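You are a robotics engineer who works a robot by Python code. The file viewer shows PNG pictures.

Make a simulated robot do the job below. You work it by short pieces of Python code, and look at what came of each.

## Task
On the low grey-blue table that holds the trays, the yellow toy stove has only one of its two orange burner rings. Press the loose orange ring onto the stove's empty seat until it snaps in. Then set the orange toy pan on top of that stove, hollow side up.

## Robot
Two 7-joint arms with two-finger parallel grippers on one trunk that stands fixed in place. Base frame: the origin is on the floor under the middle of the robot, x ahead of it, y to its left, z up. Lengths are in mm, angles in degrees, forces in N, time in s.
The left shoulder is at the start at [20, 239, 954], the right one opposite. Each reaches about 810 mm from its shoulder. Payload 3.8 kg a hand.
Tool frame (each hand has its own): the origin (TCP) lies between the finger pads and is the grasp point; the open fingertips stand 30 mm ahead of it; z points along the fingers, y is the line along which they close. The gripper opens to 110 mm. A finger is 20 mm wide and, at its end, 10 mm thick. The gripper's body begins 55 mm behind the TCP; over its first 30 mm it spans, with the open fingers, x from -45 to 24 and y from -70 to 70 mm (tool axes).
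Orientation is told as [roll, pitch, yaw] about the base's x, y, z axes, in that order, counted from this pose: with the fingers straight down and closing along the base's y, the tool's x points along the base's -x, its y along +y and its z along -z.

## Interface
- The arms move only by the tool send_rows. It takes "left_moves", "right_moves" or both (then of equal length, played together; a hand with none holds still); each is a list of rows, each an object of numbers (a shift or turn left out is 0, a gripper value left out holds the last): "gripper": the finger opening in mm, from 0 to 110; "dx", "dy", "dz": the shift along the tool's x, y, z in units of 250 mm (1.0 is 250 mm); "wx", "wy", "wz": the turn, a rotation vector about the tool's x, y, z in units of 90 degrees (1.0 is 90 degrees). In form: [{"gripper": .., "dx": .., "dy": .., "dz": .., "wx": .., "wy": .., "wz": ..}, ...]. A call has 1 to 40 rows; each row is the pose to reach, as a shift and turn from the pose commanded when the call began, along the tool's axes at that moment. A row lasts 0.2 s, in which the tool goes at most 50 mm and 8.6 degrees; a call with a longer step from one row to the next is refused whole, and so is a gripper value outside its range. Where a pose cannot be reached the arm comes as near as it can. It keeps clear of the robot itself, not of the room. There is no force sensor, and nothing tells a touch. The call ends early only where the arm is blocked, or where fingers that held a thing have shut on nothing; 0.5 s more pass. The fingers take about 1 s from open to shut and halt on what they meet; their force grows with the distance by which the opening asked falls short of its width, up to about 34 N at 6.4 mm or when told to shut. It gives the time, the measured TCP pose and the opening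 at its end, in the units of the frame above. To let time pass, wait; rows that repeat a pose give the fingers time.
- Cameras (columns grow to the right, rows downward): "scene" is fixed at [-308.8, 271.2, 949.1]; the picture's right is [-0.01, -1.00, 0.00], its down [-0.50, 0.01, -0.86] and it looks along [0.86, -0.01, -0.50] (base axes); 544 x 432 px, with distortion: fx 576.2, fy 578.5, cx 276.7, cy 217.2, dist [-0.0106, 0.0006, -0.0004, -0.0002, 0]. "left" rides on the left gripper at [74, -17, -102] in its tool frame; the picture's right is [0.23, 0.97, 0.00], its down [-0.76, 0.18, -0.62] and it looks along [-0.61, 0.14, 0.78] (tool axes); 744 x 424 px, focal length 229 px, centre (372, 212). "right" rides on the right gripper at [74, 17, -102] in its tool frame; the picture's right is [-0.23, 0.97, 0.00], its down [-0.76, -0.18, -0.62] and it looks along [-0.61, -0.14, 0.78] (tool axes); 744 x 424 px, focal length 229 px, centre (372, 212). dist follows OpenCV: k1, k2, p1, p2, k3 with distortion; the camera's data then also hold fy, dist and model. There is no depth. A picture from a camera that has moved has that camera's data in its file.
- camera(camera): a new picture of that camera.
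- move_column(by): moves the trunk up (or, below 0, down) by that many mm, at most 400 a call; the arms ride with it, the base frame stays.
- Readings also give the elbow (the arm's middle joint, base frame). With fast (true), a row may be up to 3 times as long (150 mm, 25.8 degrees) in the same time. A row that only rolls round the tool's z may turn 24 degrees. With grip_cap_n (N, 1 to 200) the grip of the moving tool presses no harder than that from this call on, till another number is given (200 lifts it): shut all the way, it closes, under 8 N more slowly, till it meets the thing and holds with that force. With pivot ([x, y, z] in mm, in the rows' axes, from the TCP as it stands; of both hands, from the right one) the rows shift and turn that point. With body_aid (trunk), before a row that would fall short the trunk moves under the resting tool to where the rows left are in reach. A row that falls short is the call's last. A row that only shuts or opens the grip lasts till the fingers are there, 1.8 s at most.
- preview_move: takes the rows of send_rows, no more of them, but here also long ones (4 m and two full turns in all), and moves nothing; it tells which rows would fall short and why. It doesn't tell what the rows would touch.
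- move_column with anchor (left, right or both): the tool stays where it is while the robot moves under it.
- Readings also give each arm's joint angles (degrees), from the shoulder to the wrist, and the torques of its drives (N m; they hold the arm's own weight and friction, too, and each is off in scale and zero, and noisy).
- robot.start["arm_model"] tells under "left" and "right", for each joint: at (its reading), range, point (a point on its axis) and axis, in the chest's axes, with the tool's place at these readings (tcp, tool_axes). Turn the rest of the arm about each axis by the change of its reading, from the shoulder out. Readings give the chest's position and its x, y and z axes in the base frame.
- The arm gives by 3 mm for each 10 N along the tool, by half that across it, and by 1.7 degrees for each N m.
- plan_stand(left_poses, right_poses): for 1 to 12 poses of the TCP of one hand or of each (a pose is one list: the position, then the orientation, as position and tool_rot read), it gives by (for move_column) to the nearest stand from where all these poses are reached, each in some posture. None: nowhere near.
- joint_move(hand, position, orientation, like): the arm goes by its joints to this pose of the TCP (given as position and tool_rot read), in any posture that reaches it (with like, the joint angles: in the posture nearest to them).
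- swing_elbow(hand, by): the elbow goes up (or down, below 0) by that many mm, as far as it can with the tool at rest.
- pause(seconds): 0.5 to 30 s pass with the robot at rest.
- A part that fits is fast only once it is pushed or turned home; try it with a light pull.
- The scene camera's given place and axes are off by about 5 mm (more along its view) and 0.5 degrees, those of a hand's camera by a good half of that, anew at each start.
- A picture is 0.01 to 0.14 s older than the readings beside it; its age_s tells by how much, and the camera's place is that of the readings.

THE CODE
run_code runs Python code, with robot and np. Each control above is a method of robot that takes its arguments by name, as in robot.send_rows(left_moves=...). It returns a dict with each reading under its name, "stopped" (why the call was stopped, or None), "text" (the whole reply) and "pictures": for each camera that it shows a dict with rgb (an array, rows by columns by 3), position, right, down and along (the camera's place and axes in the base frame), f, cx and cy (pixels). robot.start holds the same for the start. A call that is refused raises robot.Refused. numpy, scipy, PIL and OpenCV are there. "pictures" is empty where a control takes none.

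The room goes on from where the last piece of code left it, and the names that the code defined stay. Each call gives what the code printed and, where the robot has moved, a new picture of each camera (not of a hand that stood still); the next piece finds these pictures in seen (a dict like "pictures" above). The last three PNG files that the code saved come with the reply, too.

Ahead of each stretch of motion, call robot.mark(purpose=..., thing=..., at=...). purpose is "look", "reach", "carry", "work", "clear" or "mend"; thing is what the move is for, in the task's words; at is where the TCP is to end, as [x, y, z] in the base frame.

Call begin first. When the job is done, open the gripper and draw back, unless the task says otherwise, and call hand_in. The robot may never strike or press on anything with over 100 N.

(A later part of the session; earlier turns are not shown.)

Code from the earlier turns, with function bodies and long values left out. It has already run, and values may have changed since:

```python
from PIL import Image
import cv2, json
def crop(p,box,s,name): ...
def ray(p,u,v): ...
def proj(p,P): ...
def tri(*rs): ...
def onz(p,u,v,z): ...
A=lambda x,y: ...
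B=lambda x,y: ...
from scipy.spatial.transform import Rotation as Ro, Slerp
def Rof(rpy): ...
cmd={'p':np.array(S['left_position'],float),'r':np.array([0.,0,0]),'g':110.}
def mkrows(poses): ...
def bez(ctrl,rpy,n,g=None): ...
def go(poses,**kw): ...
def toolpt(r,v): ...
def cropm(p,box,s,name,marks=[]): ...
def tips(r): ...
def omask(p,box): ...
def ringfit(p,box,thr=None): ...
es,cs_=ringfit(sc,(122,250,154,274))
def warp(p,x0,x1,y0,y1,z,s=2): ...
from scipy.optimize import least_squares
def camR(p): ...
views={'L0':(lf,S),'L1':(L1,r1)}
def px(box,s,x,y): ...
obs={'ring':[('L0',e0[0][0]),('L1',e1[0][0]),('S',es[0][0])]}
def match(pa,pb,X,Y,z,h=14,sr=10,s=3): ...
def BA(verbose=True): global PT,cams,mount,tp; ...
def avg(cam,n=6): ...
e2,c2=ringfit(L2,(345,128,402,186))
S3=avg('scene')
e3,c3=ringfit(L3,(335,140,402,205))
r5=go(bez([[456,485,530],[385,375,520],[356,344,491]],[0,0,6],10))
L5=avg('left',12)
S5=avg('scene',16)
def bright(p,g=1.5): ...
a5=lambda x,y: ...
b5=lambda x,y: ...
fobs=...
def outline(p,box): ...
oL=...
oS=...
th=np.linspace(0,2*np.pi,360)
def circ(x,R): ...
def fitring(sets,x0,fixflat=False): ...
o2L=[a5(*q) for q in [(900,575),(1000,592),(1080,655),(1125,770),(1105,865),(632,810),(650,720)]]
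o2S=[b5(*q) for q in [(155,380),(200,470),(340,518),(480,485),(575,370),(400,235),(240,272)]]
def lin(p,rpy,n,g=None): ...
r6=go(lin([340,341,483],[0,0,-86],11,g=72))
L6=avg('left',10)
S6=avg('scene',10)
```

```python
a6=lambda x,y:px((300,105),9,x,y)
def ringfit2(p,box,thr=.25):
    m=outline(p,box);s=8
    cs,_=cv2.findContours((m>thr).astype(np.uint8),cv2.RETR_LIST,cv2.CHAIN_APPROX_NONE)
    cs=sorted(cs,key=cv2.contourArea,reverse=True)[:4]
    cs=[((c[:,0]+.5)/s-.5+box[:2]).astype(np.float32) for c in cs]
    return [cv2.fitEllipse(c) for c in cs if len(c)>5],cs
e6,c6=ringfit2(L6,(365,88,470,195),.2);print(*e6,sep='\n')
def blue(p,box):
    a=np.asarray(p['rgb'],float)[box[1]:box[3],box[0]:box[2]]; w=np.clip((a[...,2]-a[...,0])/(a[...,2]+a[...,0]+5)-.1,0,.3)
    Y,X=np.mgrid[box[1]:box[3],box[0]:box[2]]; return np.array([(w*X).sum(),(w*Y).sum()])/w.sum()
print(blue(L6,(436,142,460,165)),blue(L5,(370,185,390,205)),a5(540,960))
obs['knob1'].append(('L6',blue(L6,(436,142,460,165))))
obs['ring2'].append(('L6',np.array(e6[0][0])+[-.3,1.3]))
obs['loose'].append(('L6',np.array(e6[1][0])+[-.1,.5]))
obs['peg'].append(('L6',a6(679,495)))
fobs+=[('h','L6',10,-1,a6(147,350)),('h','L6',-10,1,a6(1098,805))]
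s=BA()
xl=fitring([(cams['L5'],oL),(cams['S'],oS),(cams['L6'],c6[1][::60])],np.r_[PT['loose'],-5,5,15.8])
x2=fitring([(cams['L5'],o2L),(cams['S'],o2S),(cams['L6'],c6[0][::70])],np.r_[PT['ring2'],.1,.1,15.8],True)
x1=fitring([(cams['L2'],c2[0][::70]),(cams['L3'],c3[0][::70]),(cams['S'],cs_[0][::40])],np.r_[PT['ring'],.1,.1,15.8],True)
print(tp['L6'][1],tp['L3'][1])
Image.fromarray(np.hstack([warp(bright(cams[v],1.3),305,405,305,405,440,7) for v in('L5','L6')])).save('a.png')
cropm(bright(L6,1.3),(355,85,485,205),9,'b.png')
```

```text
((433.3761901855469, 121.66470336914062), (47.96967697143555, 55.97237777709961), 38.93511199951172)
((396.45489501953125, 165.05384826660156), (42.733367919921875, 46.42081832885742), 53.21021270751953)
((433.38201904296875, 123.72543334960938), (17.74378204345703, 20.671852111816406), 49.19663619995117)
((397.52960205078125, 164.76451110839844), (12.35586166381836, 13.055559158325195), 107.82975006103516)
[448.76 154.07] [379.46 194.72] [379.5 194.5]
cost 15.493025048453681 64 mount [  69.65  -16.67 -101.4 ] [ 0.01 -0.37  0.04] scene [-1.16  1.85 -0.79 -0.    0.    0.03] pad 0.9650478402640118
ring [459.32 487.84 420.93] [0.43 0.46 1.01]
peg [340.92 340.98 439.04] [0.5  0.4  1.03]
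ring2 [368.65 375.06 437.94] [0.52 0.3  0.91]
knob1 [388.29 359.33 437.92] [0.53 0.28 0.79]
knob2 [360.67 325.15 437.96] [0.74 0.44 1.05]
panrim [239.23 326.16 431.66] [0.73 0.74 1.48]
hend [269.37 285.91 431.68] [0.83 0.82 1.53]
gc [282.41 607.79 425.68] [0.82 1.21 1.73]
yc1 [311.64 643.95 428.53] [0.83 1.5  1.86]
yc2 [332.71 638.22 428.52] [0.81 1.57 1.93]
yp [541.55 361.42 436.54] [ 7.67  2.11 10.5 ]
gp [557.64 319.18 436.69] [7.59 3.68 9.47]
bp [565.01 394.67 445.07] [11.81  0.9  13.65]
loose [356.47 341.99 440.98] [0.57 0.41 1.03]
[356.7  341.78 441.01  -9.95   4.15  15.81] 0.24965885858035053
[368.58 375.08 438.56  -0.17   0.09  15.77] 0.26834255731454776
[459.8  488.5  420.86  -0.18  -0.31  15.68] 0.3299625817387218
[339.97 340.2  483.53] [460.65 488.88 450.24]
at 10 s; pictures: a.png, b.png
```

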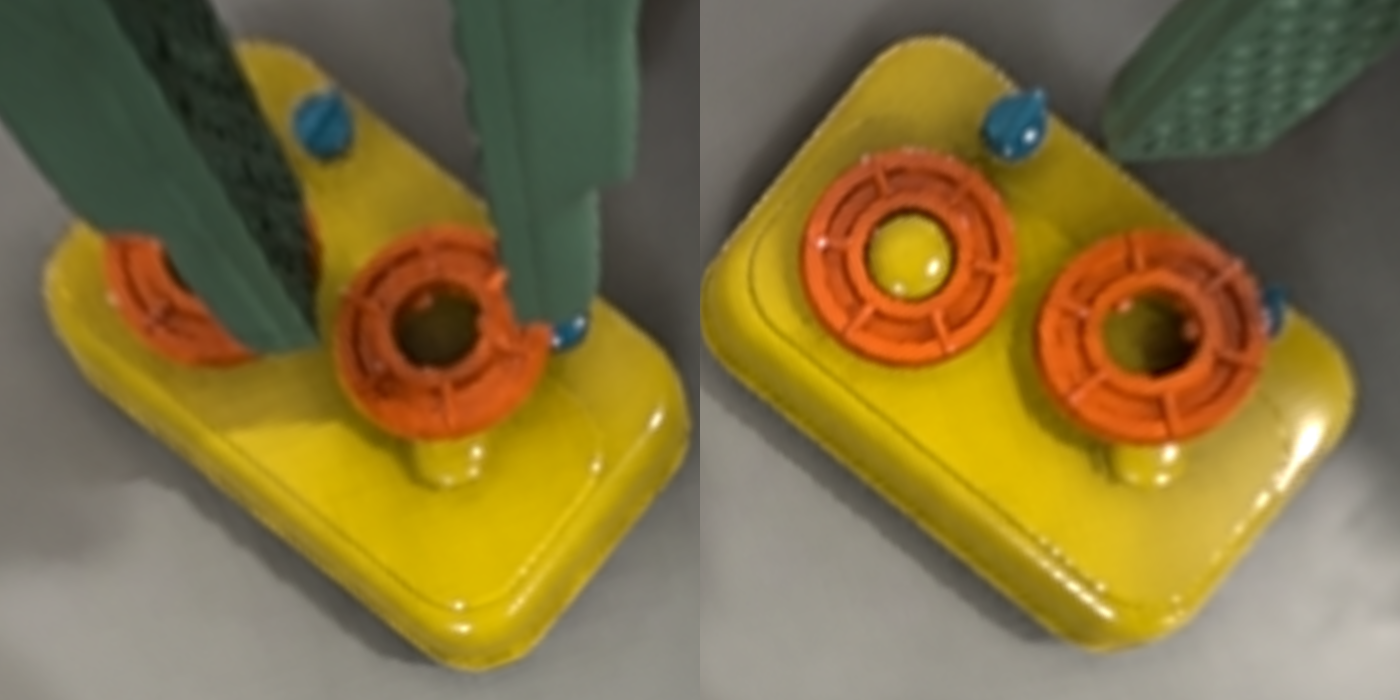

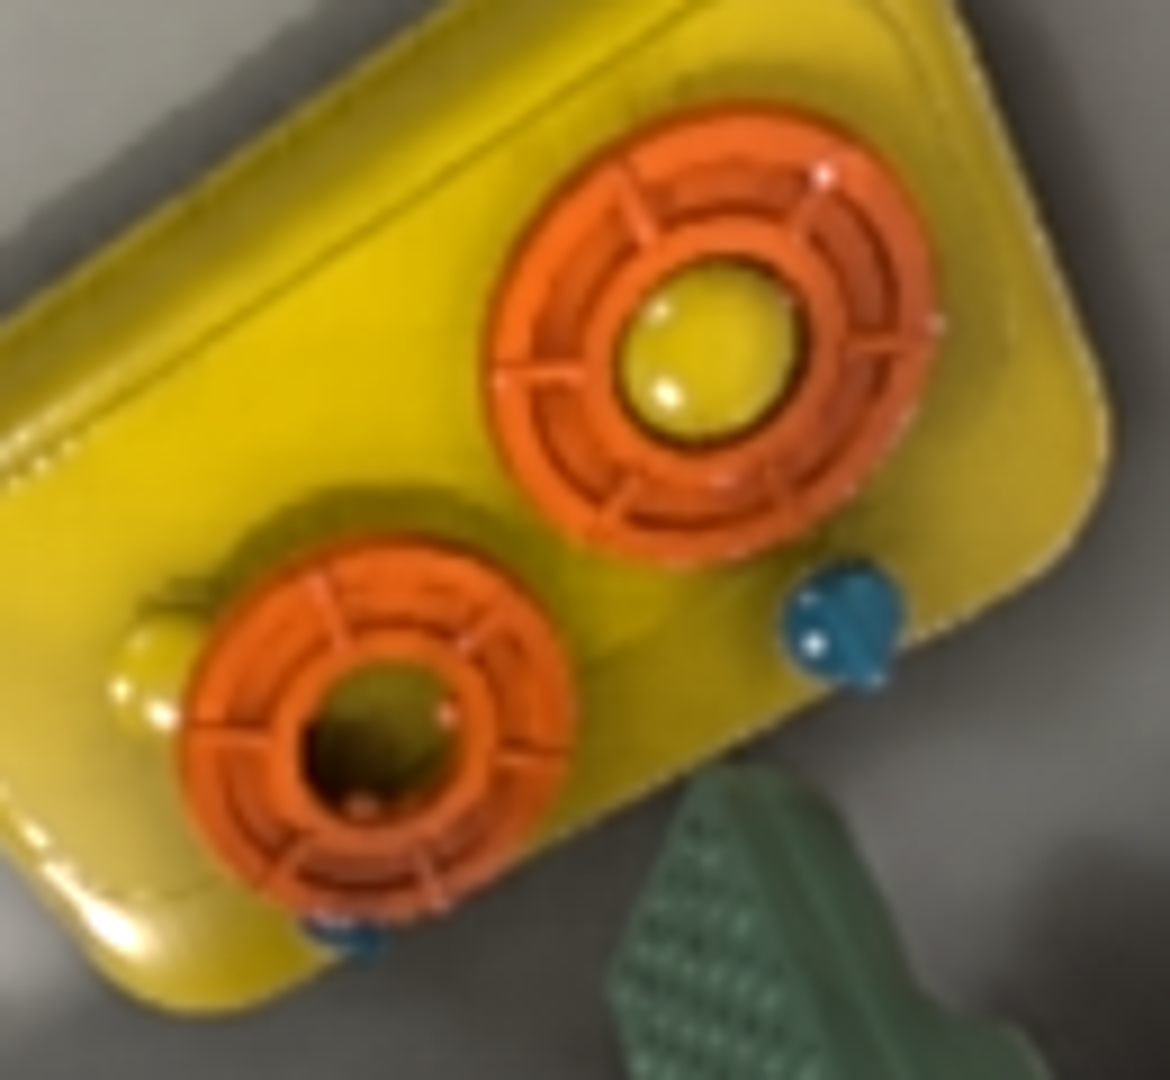

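```python
pl=bez([[340.6,341.6,468.7]],[0,0,-87.3],3,g=68)
r7=go(pl+[pl[-1][:6]+[33]],grip_cap_n=5)
L7=avg('left',8);S7=avg('scene',8)
cropm(bright(L7,1.3),(320,110,470,220),8,'a.png')
cropm(bright(S7),(183,258,258,320),16,'b.png')
```

```text
stopped None cmd [340.6 341.6 468.7] pos [339.0, 341.1, 468.3] [0.0, 0.1, -87.5] w 32.7 
 q [19.4, 55.0, -51.8, 99.0, 51.1, -71.9, -50.5] tau [6.69, 8.44, 4.8, 3.17, -0.03, -0.11, -0.08] elbow [105.4, 488.1, 767.8] chest [0.7, 0.7, 954.3]
at 14 s; pictures: scene, left, a.png, b.png
```

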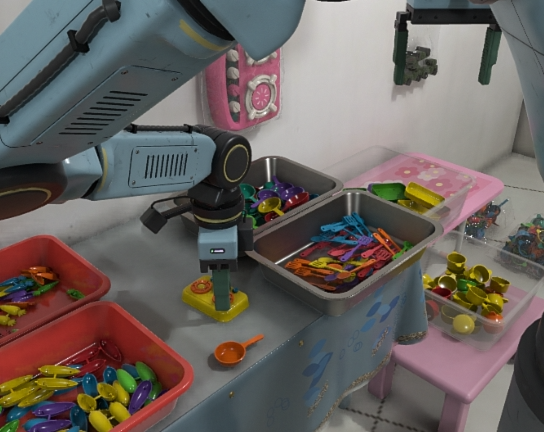

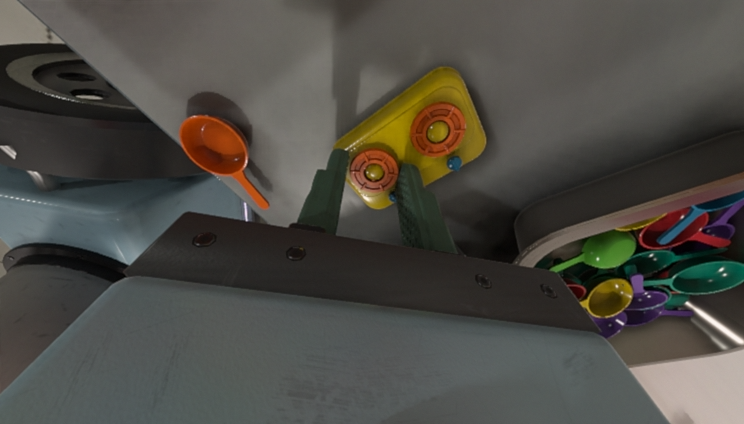

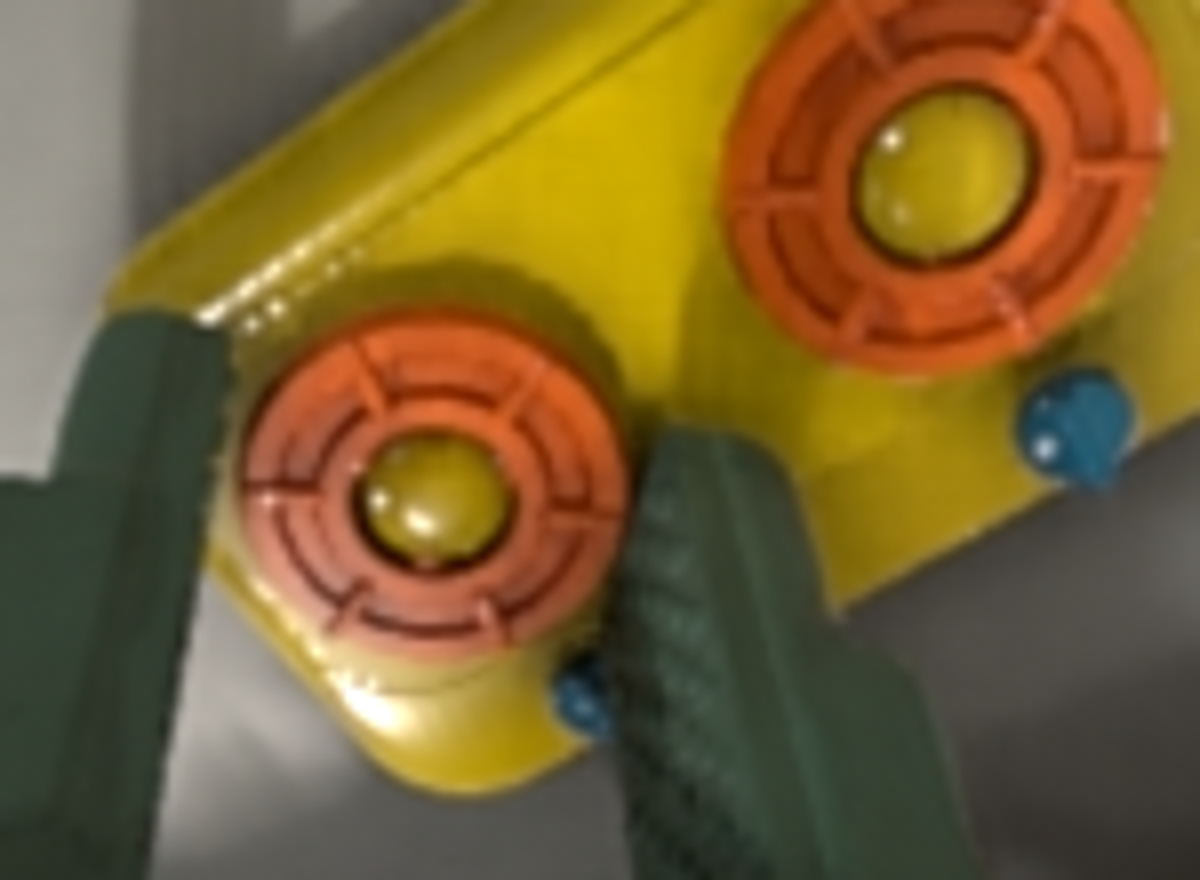

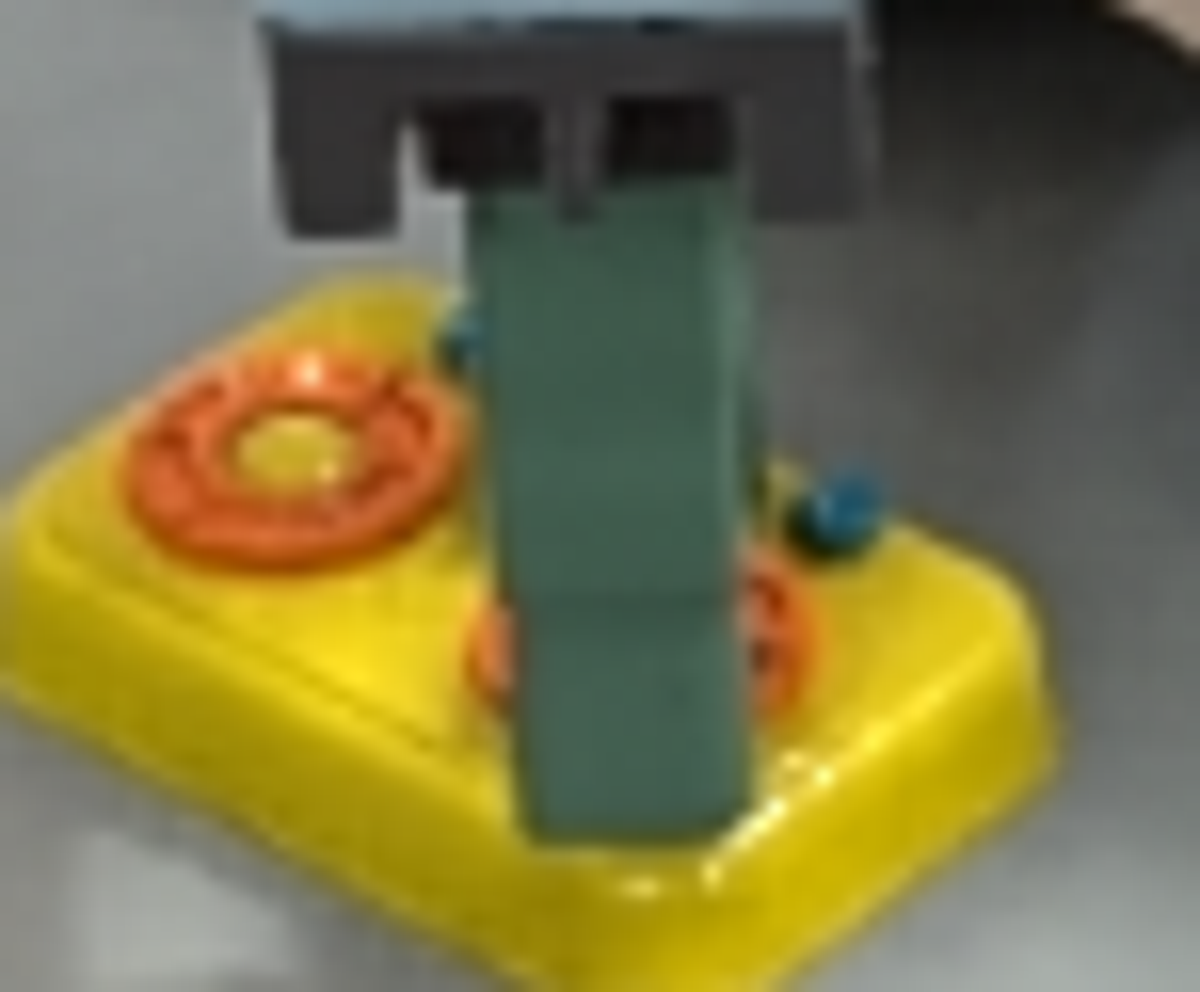

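```python
def camof(p,r):
    Rt=Rof(r['left_tool_rot']);Rc=Rt@mount[0]
    return dict(p,position=np.array(r['left_position'])+Rt@mount[1],right=Rc[:,0],down=Rc[:,1],along=Rc[:,2])
e7,c7=ringfit2(L7,(340,92,475,200),.17);print(*e7,sep='\n')
b7=lambda x,y:px((183,258),16,x,y)
C7=camof(L7,r7)
xa=fitring([(C7,c7[0][::50]),(cams['S'],[b7(*q) for q in[(122,470),(280,577),(310,350),(465,450)]])],np.r_[368,375,438.5,.1,.1,15.8],True)
xb=fitring([(C7,c7[1][::50]),(cams['S'],[b7(*q) for q in[(468,655),(500,705),(505,595),(822,635),(760,555),(765,718)]])],np.r_[340,341,440,.1,.1,15.8],True)
robot.mark(purpose='work',thing='loose orange ring',at=[339.5,341,471.5])
o=[0,0,-87.3]
r8=go([[340.8,341.6,476]+o,[340.9,341.6,480]+o,[340.9,341.6,480]+o+[13],[340.9,341.6,475]+o,[340.9,341.6,471]+o,[340.9,341.6,468]+o,[340.9,341.6,465.5]+o],grip_cap_n=12)
L8=avg('left',8);S8=avg('scene',8)
cropm(bright(L8,1.3),(320,110,470,220),8,'a.png')
cropm(bright(S8),(183,258,258,320),16,'b.png')
```

```text
((437.45635986328125, 129.0384979248047), (52.58308792114258, 60.62135314941406), 43.57988357543945)
((374.5316162109375, 169.00704956054688), (44.71794509887695, 49.99435806274414), 104.33391571044922)
((437.4132080078125, 131.50172424316406), (18.567276000976562, 22.15495491027832), 50.208072662353516)
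((373.80670166015625, 172.09901428222656), (14.606966018676758, 17.45786476135254), 95.27151489257812)
[367.48 375.35 438.46  -0.17  -0.08  15.97] 0.2618860651328224
[339.95 341.38 438.52  -0.16  -0.06  15.74] 0.5676704353892611
stopped None cmd [340.9 341.6 465.5] pos [340.7, 342.2, 470.9] [0.1, 0.1, -87.5] w 14.7 
 q [19.6, 55.1, -51.6, 99.1, 51.2, -72.2, -50.5] tau [4.74, 5.91, 2.96, 0.87, -0.33, 0.48, -0.09] elbow [106.8, 490.8, 770.7] chest [-0.3, -0.9, 954.9]
at 16 s; pictures: scene, left, a.png, b.png
```

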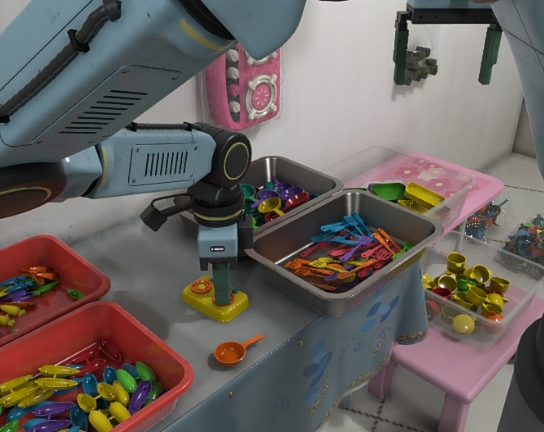

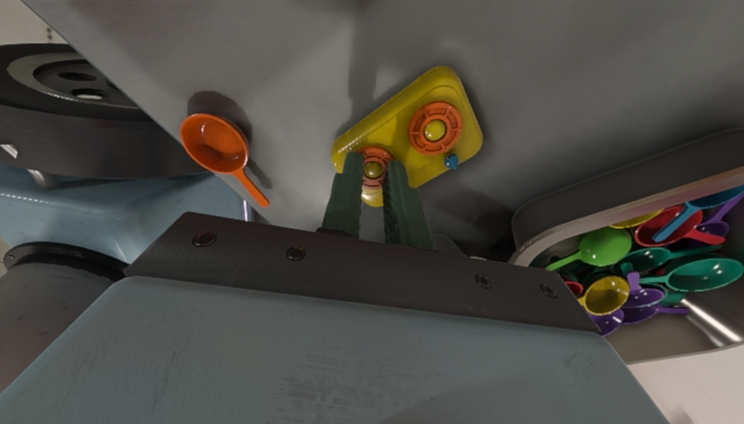

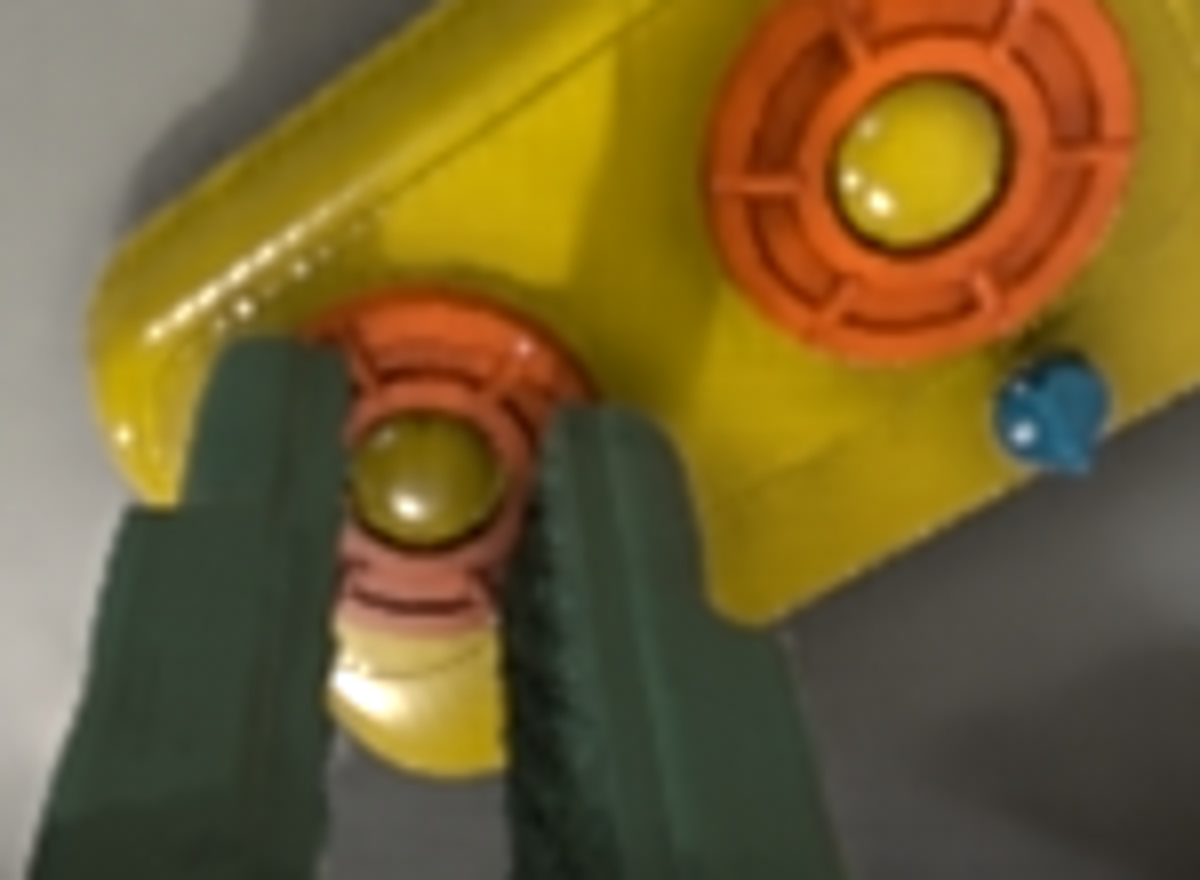

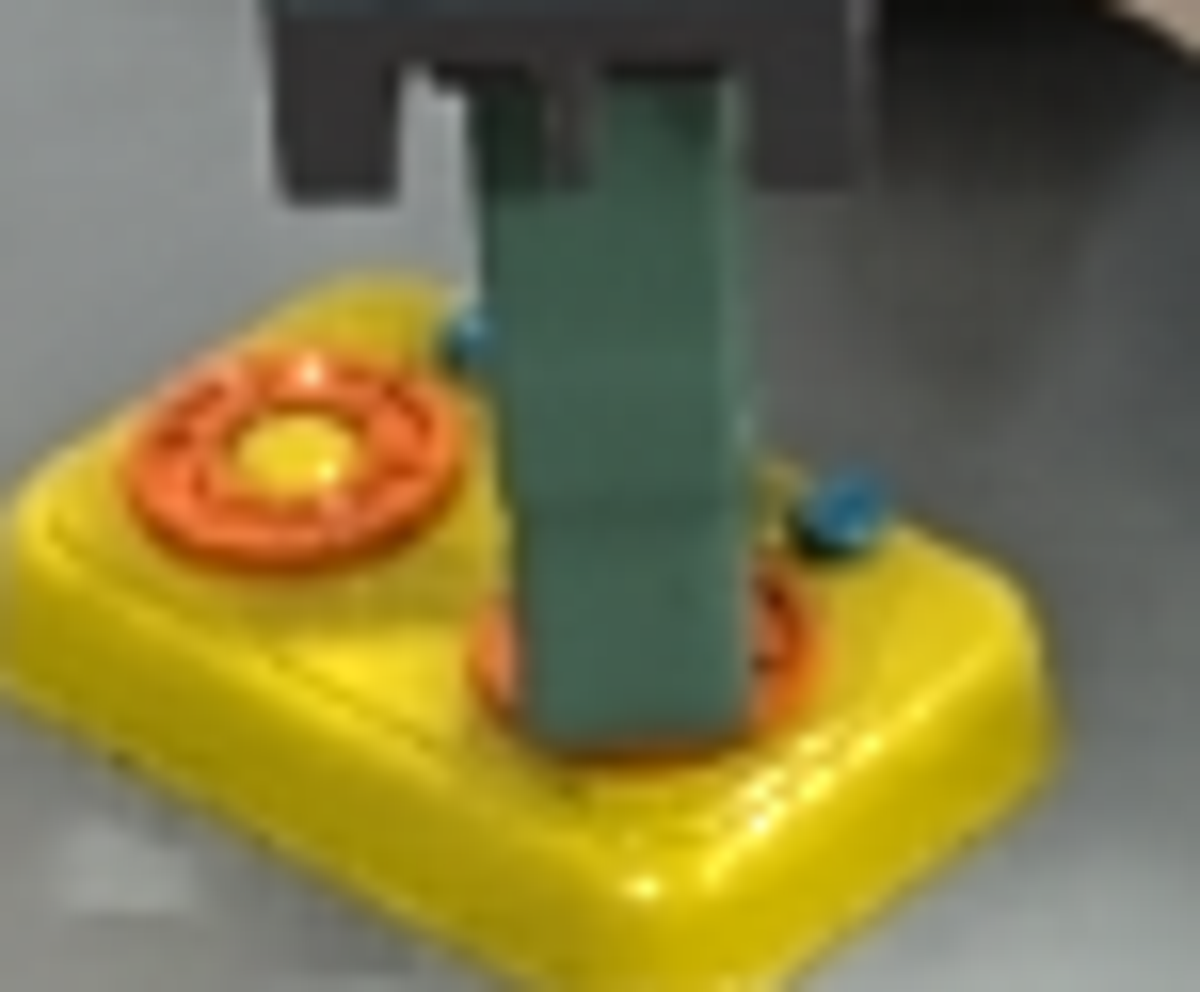

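```python
r9=go([[340.9,341.6,463.5]+o,[340.9,341.6,462]+o])
L9=avg('left',8);S9=avg('scene',8)
cropm(bright(L9,1.3),(320,110,470,220),8,'a.png')
cropm(bright(S9),(183,258,258,320),16,'b.png')
for L in(L8,L9): print(ringfit2(L,(400,92,475,165),.17)[0][0],blue(L,(438,148,464,174)))
```

```text
stopped None cmd [340.9 341.6 462. ] pos [340.9, 342.2, 470.8] [0.0, 0.2, -87.5] w 14.7 
 q [19.7, 54.9, -51.6, 98.9, 51.3, -72.3, -50.6] tau [3.68, 4.63, 1.97, -0.37, -0.69, 0.98, -0.1] elbow [106.2, 487.2, 768.2] chest [-0.7, -1.2, 954.9]
((434.4013366699219, 127.59284973144531), (52.34418487548828, 59.67277526855469), 43.93701934814453) [451.68 161.43]
((434.3981018066406, 127.60063171386719), (52.39830017089844, 59.70130920410156), 44.2204704284668) [451.76 161.55]
at 17 s; pictures: scene, a.png, b.png
```

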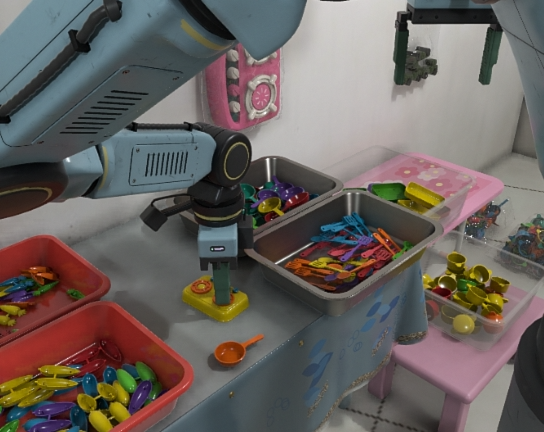

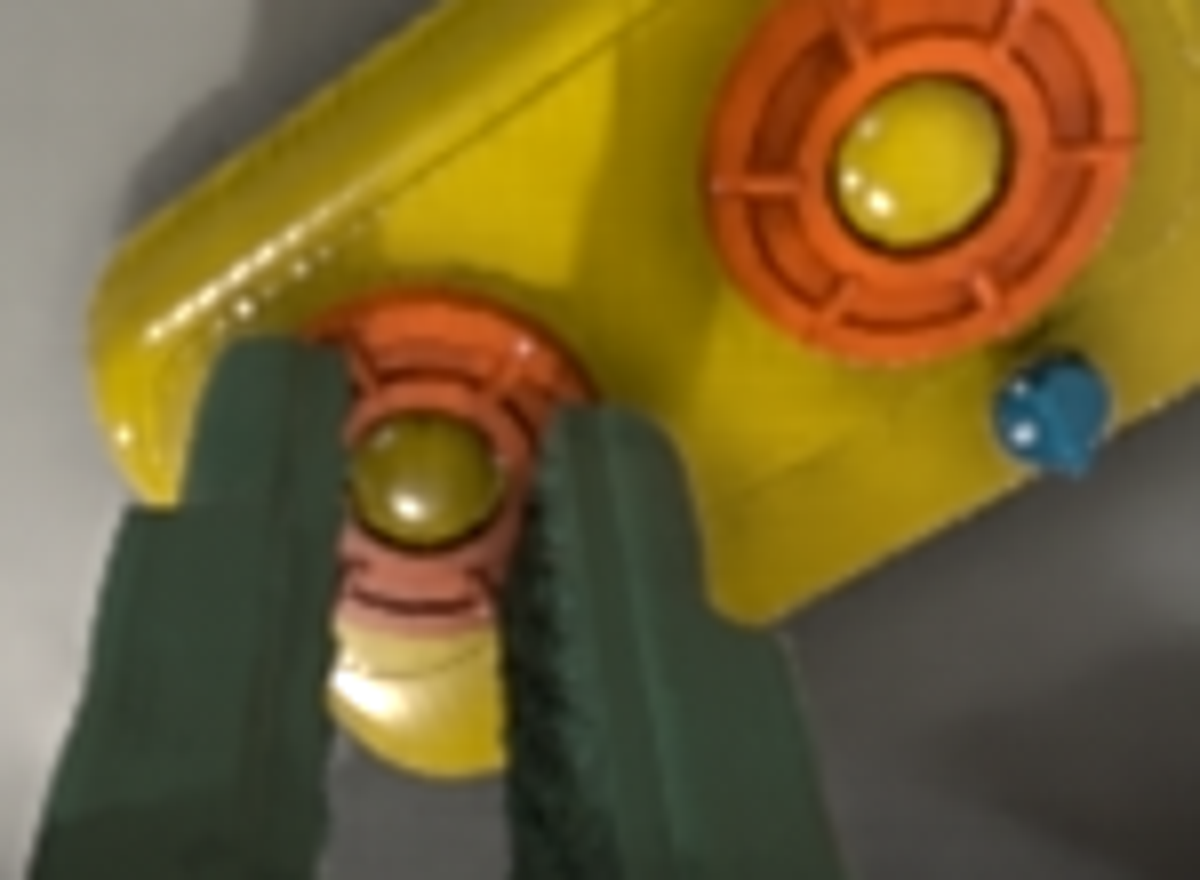

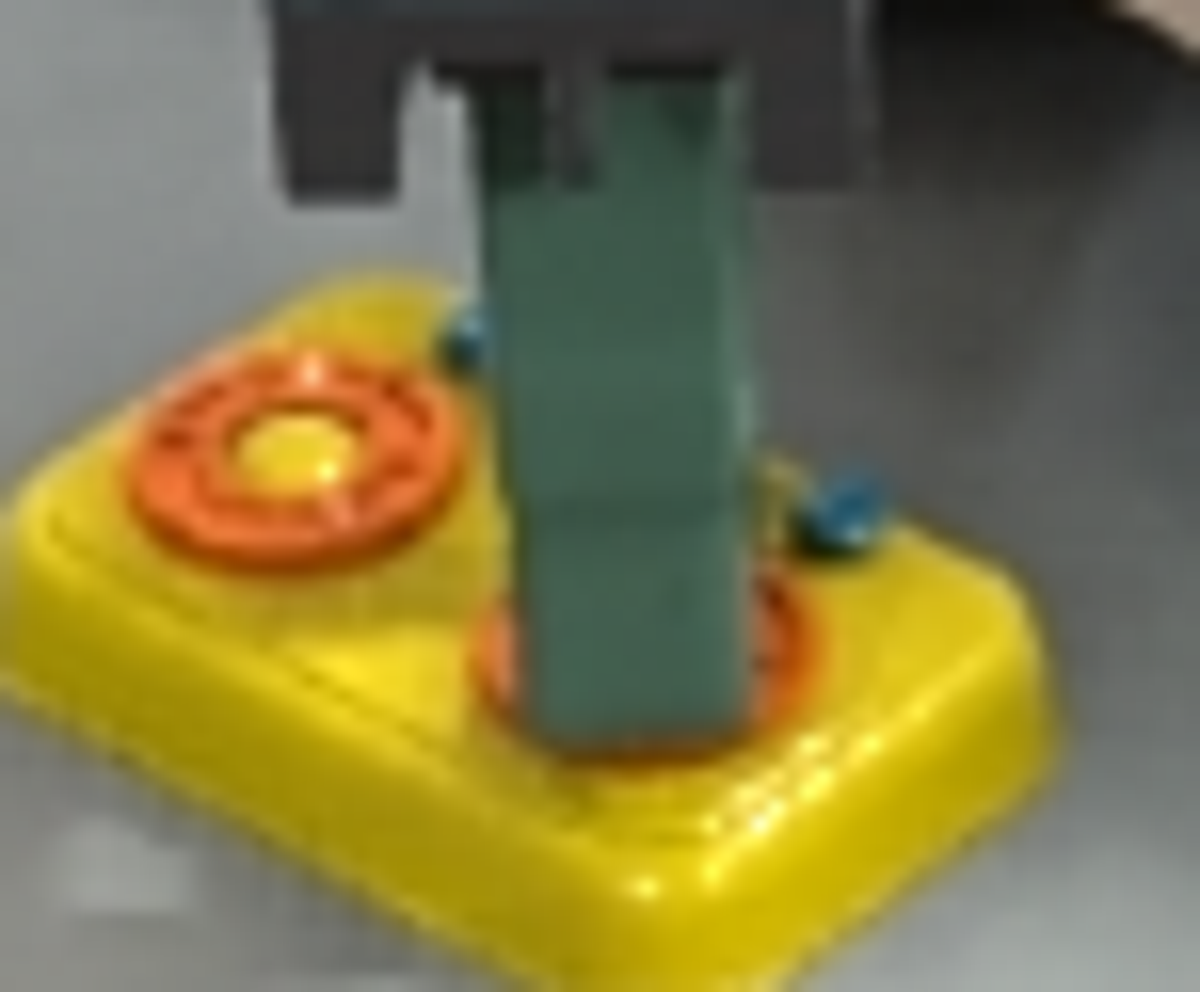

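```python
robot.mark(purpose='work',thing='loose orange ring',at=[340,341.5,471])
X=[340.6,341.4]
r10=go([X+[469]+o,X+[475.5]+o,X+[475.5]+o+[39],X+[471]+o,X+[467.4]+o,X+[467.4]+o+[25]],grip_cap_n=8)
L10=avg('left',8);S10=avg('scene',8)
r11=go([X+[469]+o,X+[471]+o])
L11=avg('left',8);S11=avg('scene',8)
def pair(ps,box,s,name):
    Image.fromarray(np.hstack([np.asarray(Image.fromarray(bright(p,1.3)['rgb'].astype(np.uint8)).crop(box).resize(((box[2]-box[0])*s,(box[3]-box[1])*s),Image.BICUBIC)) for p in ps])).save(name)
pair([L10,L11],(320,60,490,220),5,'a.png');pair([S10,S11],(178,265,258,328),10,'b.png')
for L in(L10,L11): print(ringfit2(L,(400,92,475,165),.17)[0][0],blue(L,(438,148,464,174)),ringfit2(L,(345,140,405,200),.17)[0][:2],ringfit2(L,(170,100,280,215),.17)[0][0])
```

```text
stopped None cmd [340.6 341.4 467.4] pos [341.4, 339.8, 467.5] [0.0, 0.2, -87.5] w 30.3 
 q [19.5, 54.7, -51.9, 98.7, 50.9, -72.0, -50.5] tau [6.91, 8.6, 4.79, 3.27, -0.03, -0.12, -0.04] elbow [107.2, 489.0, 768.1] chest [0.9, -0.9, 954.8]
stopped None cmd [340.6 341.4 471. ] pos [340.5, 343.0, 472.0] [0.0, 0.2, -87.5] w 30.3 
 q [19.6, 55.3, -51.7, 99.3, 51.2, -72.3, -50.3] tau [6.98, 8.56, 4.83, 3.23, 0.08, -0.15, -0.06] elbow [105.2, 490.5, 768.7] chest [0.9, -0.9, 954.8]
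((436.1487731933594, 129.68724060058594), (52.908294677734375, 60.993953704833984), 43.894866943359375) [453.52 164.24] [((373.3520202636719, 169.47682189941406), (44.52362060546875, 49.1192626953125), 104.91104888916016), ((372.6342468261719, 172.61790466308594), (15.374126434326172, 17.98944854736328), 95.697998046875)] ((218.66732788085938, 152.5938262939453), (53.838504791259766, 116.0938491821289), 136.24949645996094)
((436.1060485839844, 129.59664916992188), (52.82173156738281, 60.975894927978516), 44.26165771484375) [453.48 164.14] [((373.341552734375, 169.48703002929688), (44.55997848510742, 49.22494888305664), 103.72285461425781), ((372.6208801269531, 172.6043701171875), (15.415644645690918, 18.028757095336914), 95.68994140625)] ((222.82984924316406, 151.85964965820312), (52.661014556884766, 113.5707015991211), 135.59347534179688)
at 20 s; pictures: scene, left, a.png, b.png
```

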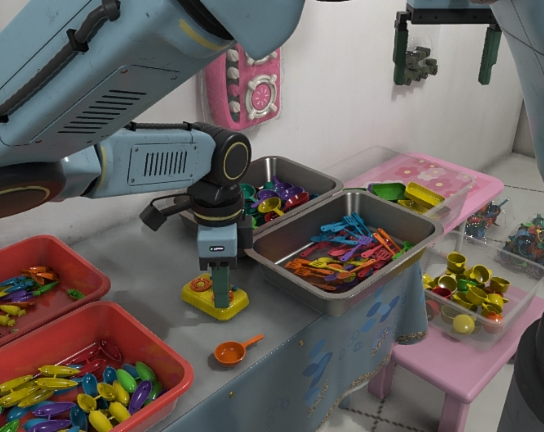

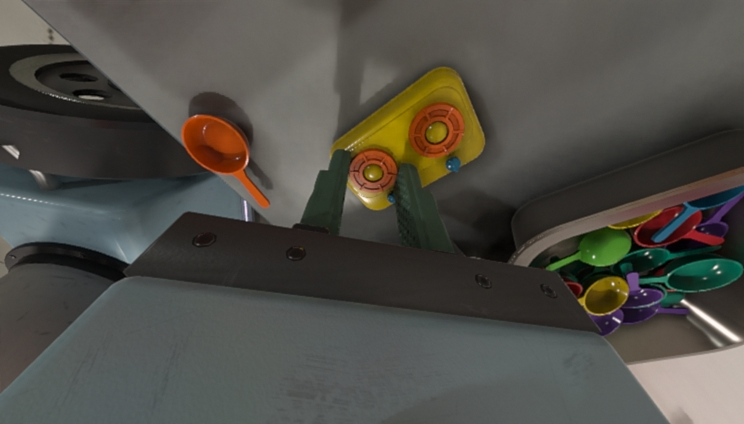

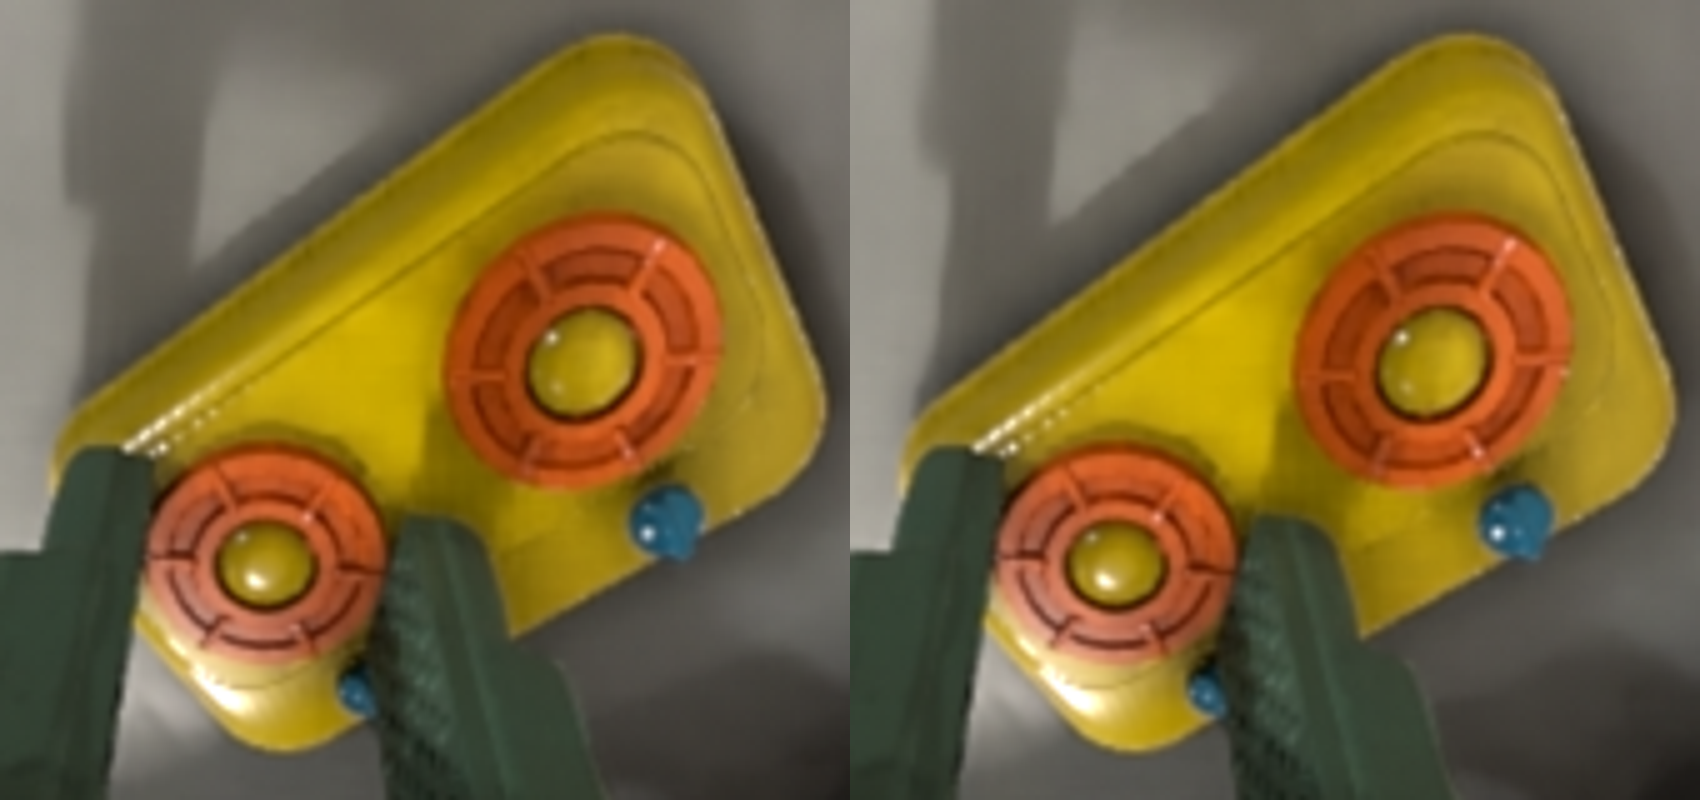

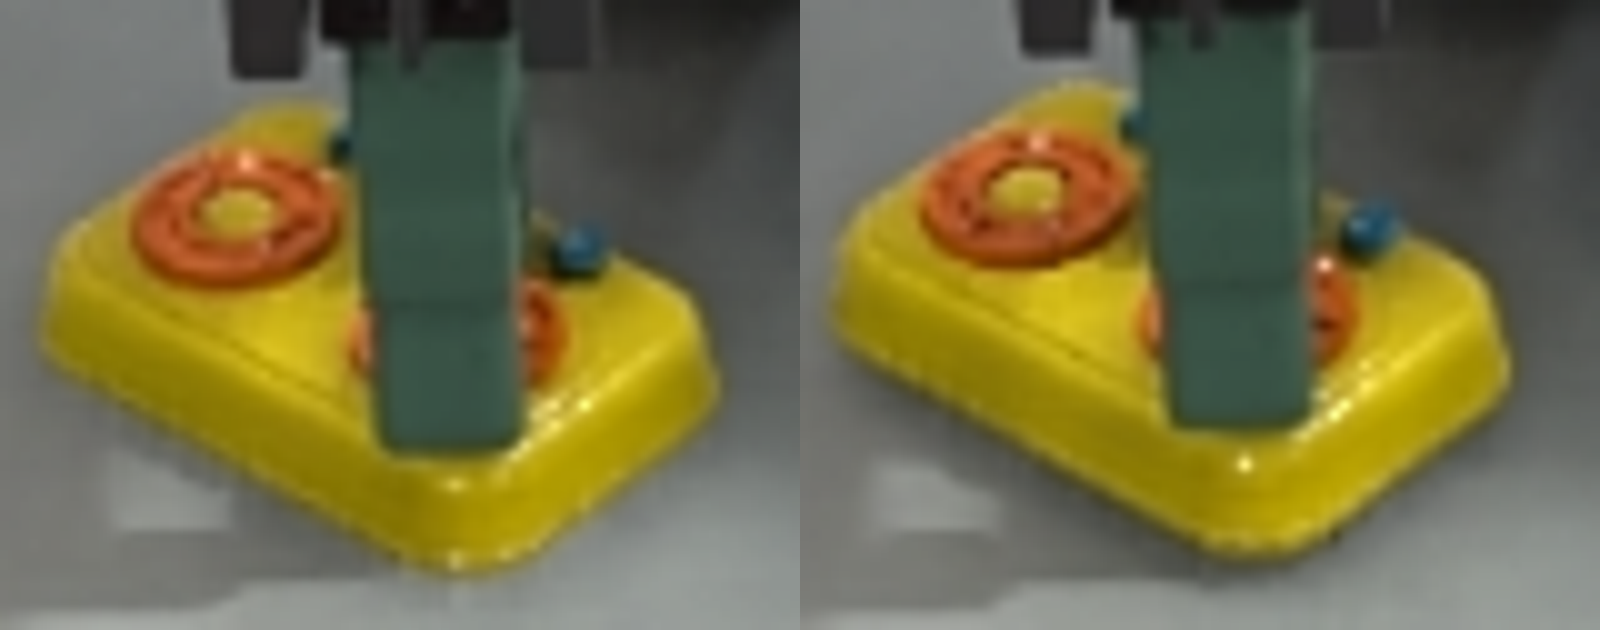

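```python
cropm(bright(L6,1.3),(180,90,280,200),10,'a.png')
cropm(bright(S6,1.3),(205,325,270,372),18,'b.png')
Image.fromarray(np.hstack([warp(bright(c,1.3),200,290,270,360,432,6) for c in(cams['L0'],cams['L6'],dict(cams['S'],rgb=S6['rgb']))])).save('c.png')
```

```text
at 20 s; pictures: a.png, b.png, c.png
```

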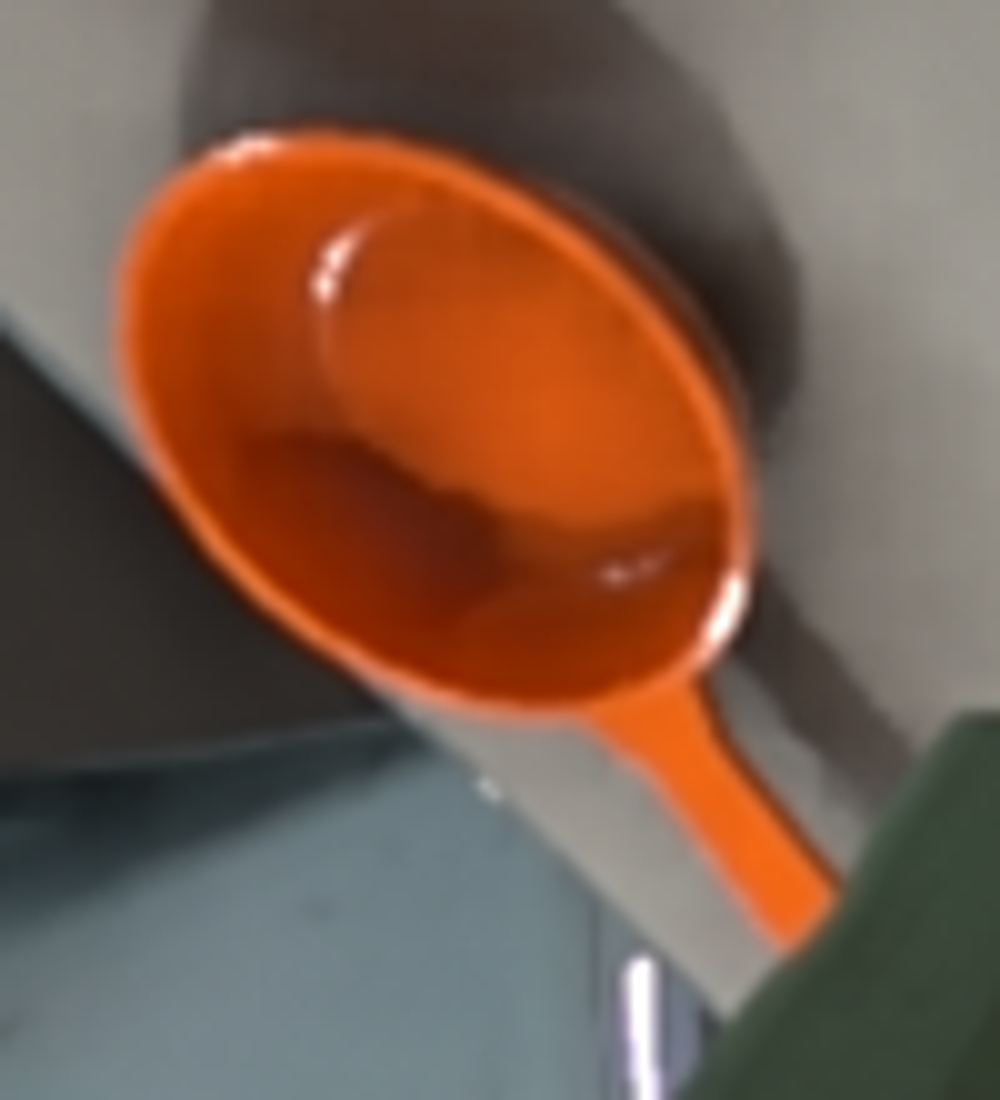

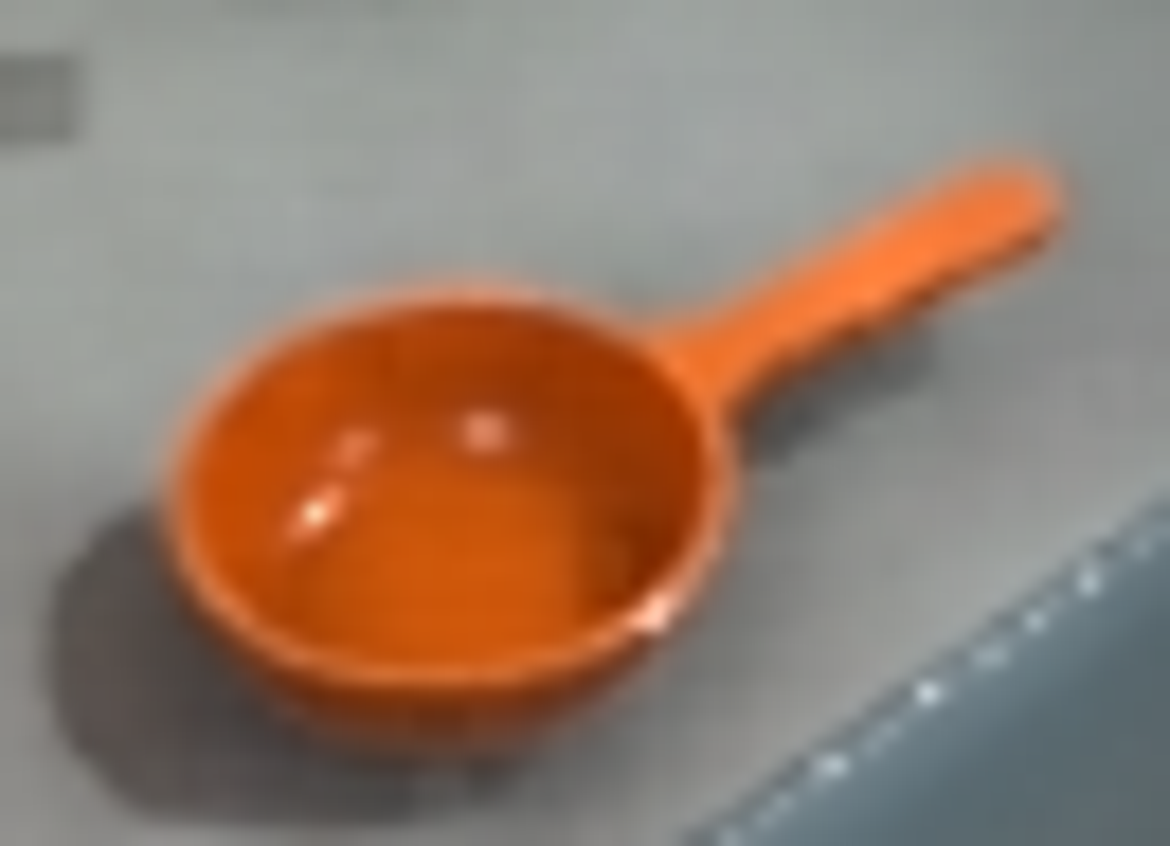

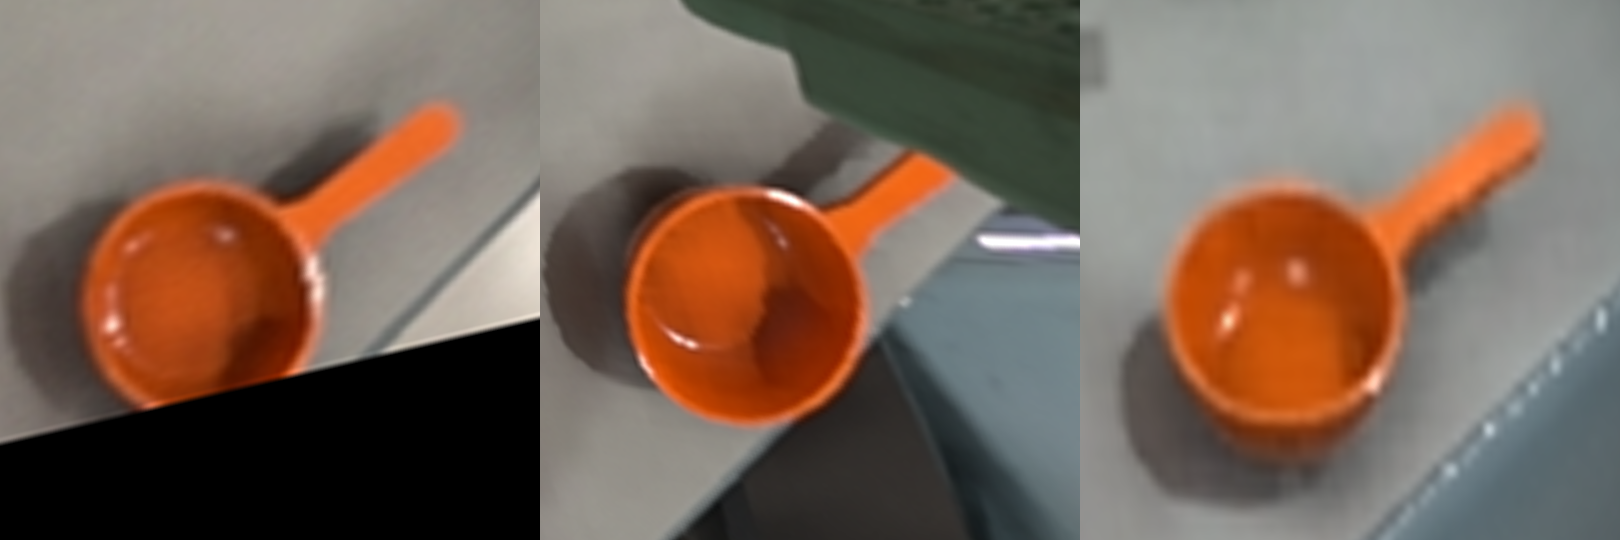

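```python
robot.mark(purpose='clear',thing='loose orange ring',at=[340.6,341.4,467.5])
r12=go([X+[468.7]+o,X+[467.2]+o,X+[467.2]+o+[40]],grip_cap_n=10)
robot.mark(purpose='reach',thing='orange toy pan',at=[239.5,325.5,453])
pl=bez([[340.6,341.4,500],[290,333,505],[239.5,325.5,505],[239.5,325.5,480],[239.5,325.5,453]],[0,0,-53],10,g=58)
pv=robot.preview_move(left_moves=mkrows(pl))['text'];print(pv)
if 'every row' in pv:
    r13=go(pl)
    L13=avg('left',4);S13=avg('scene',8)
    cropm(bright(camof(L13,r13),1.3),(300,110,460,250),7,'a.png',tips(r13)+[toolpt(r13,(0,0,21))])
    cropm(bright(S13,1.3),(170,260,280,380),8,'b.png')
```

```text
stopped None cmd [340.6 341.4 467.2] pos [340.5, 339.6, 467.1] [0.0, 0.2, -87.5] w 40.6 
 q [19.5, 54.7, -51.9, 98.6, 50.9, -71.9, -50.5] tau [6.47, 8.49, 4.54, 3.4, 0.02, -0.13, -0.03] elbow [106.8, 489.6, 768.5] chest [0.9, -0.9, 954.8]
every row is in reach
stopped None cmd [239.5 325.5 453. ] pos [240.1, 324.7, 452.9] [0.1, 0.0, -53.1] w 58.4 
 q [1.4, 60.4, -47.8, 113.3, 40.6, -67.5, -5.7] tau [4.13, 9.71, 3.81, 3.9, 0.02, -0.22, -0.07] elbow [44.6, 510.8, 779.3] chest [0.9, -0.9, 954.8]
at 23 s; pictures: scene, left, a.png, b.png
```

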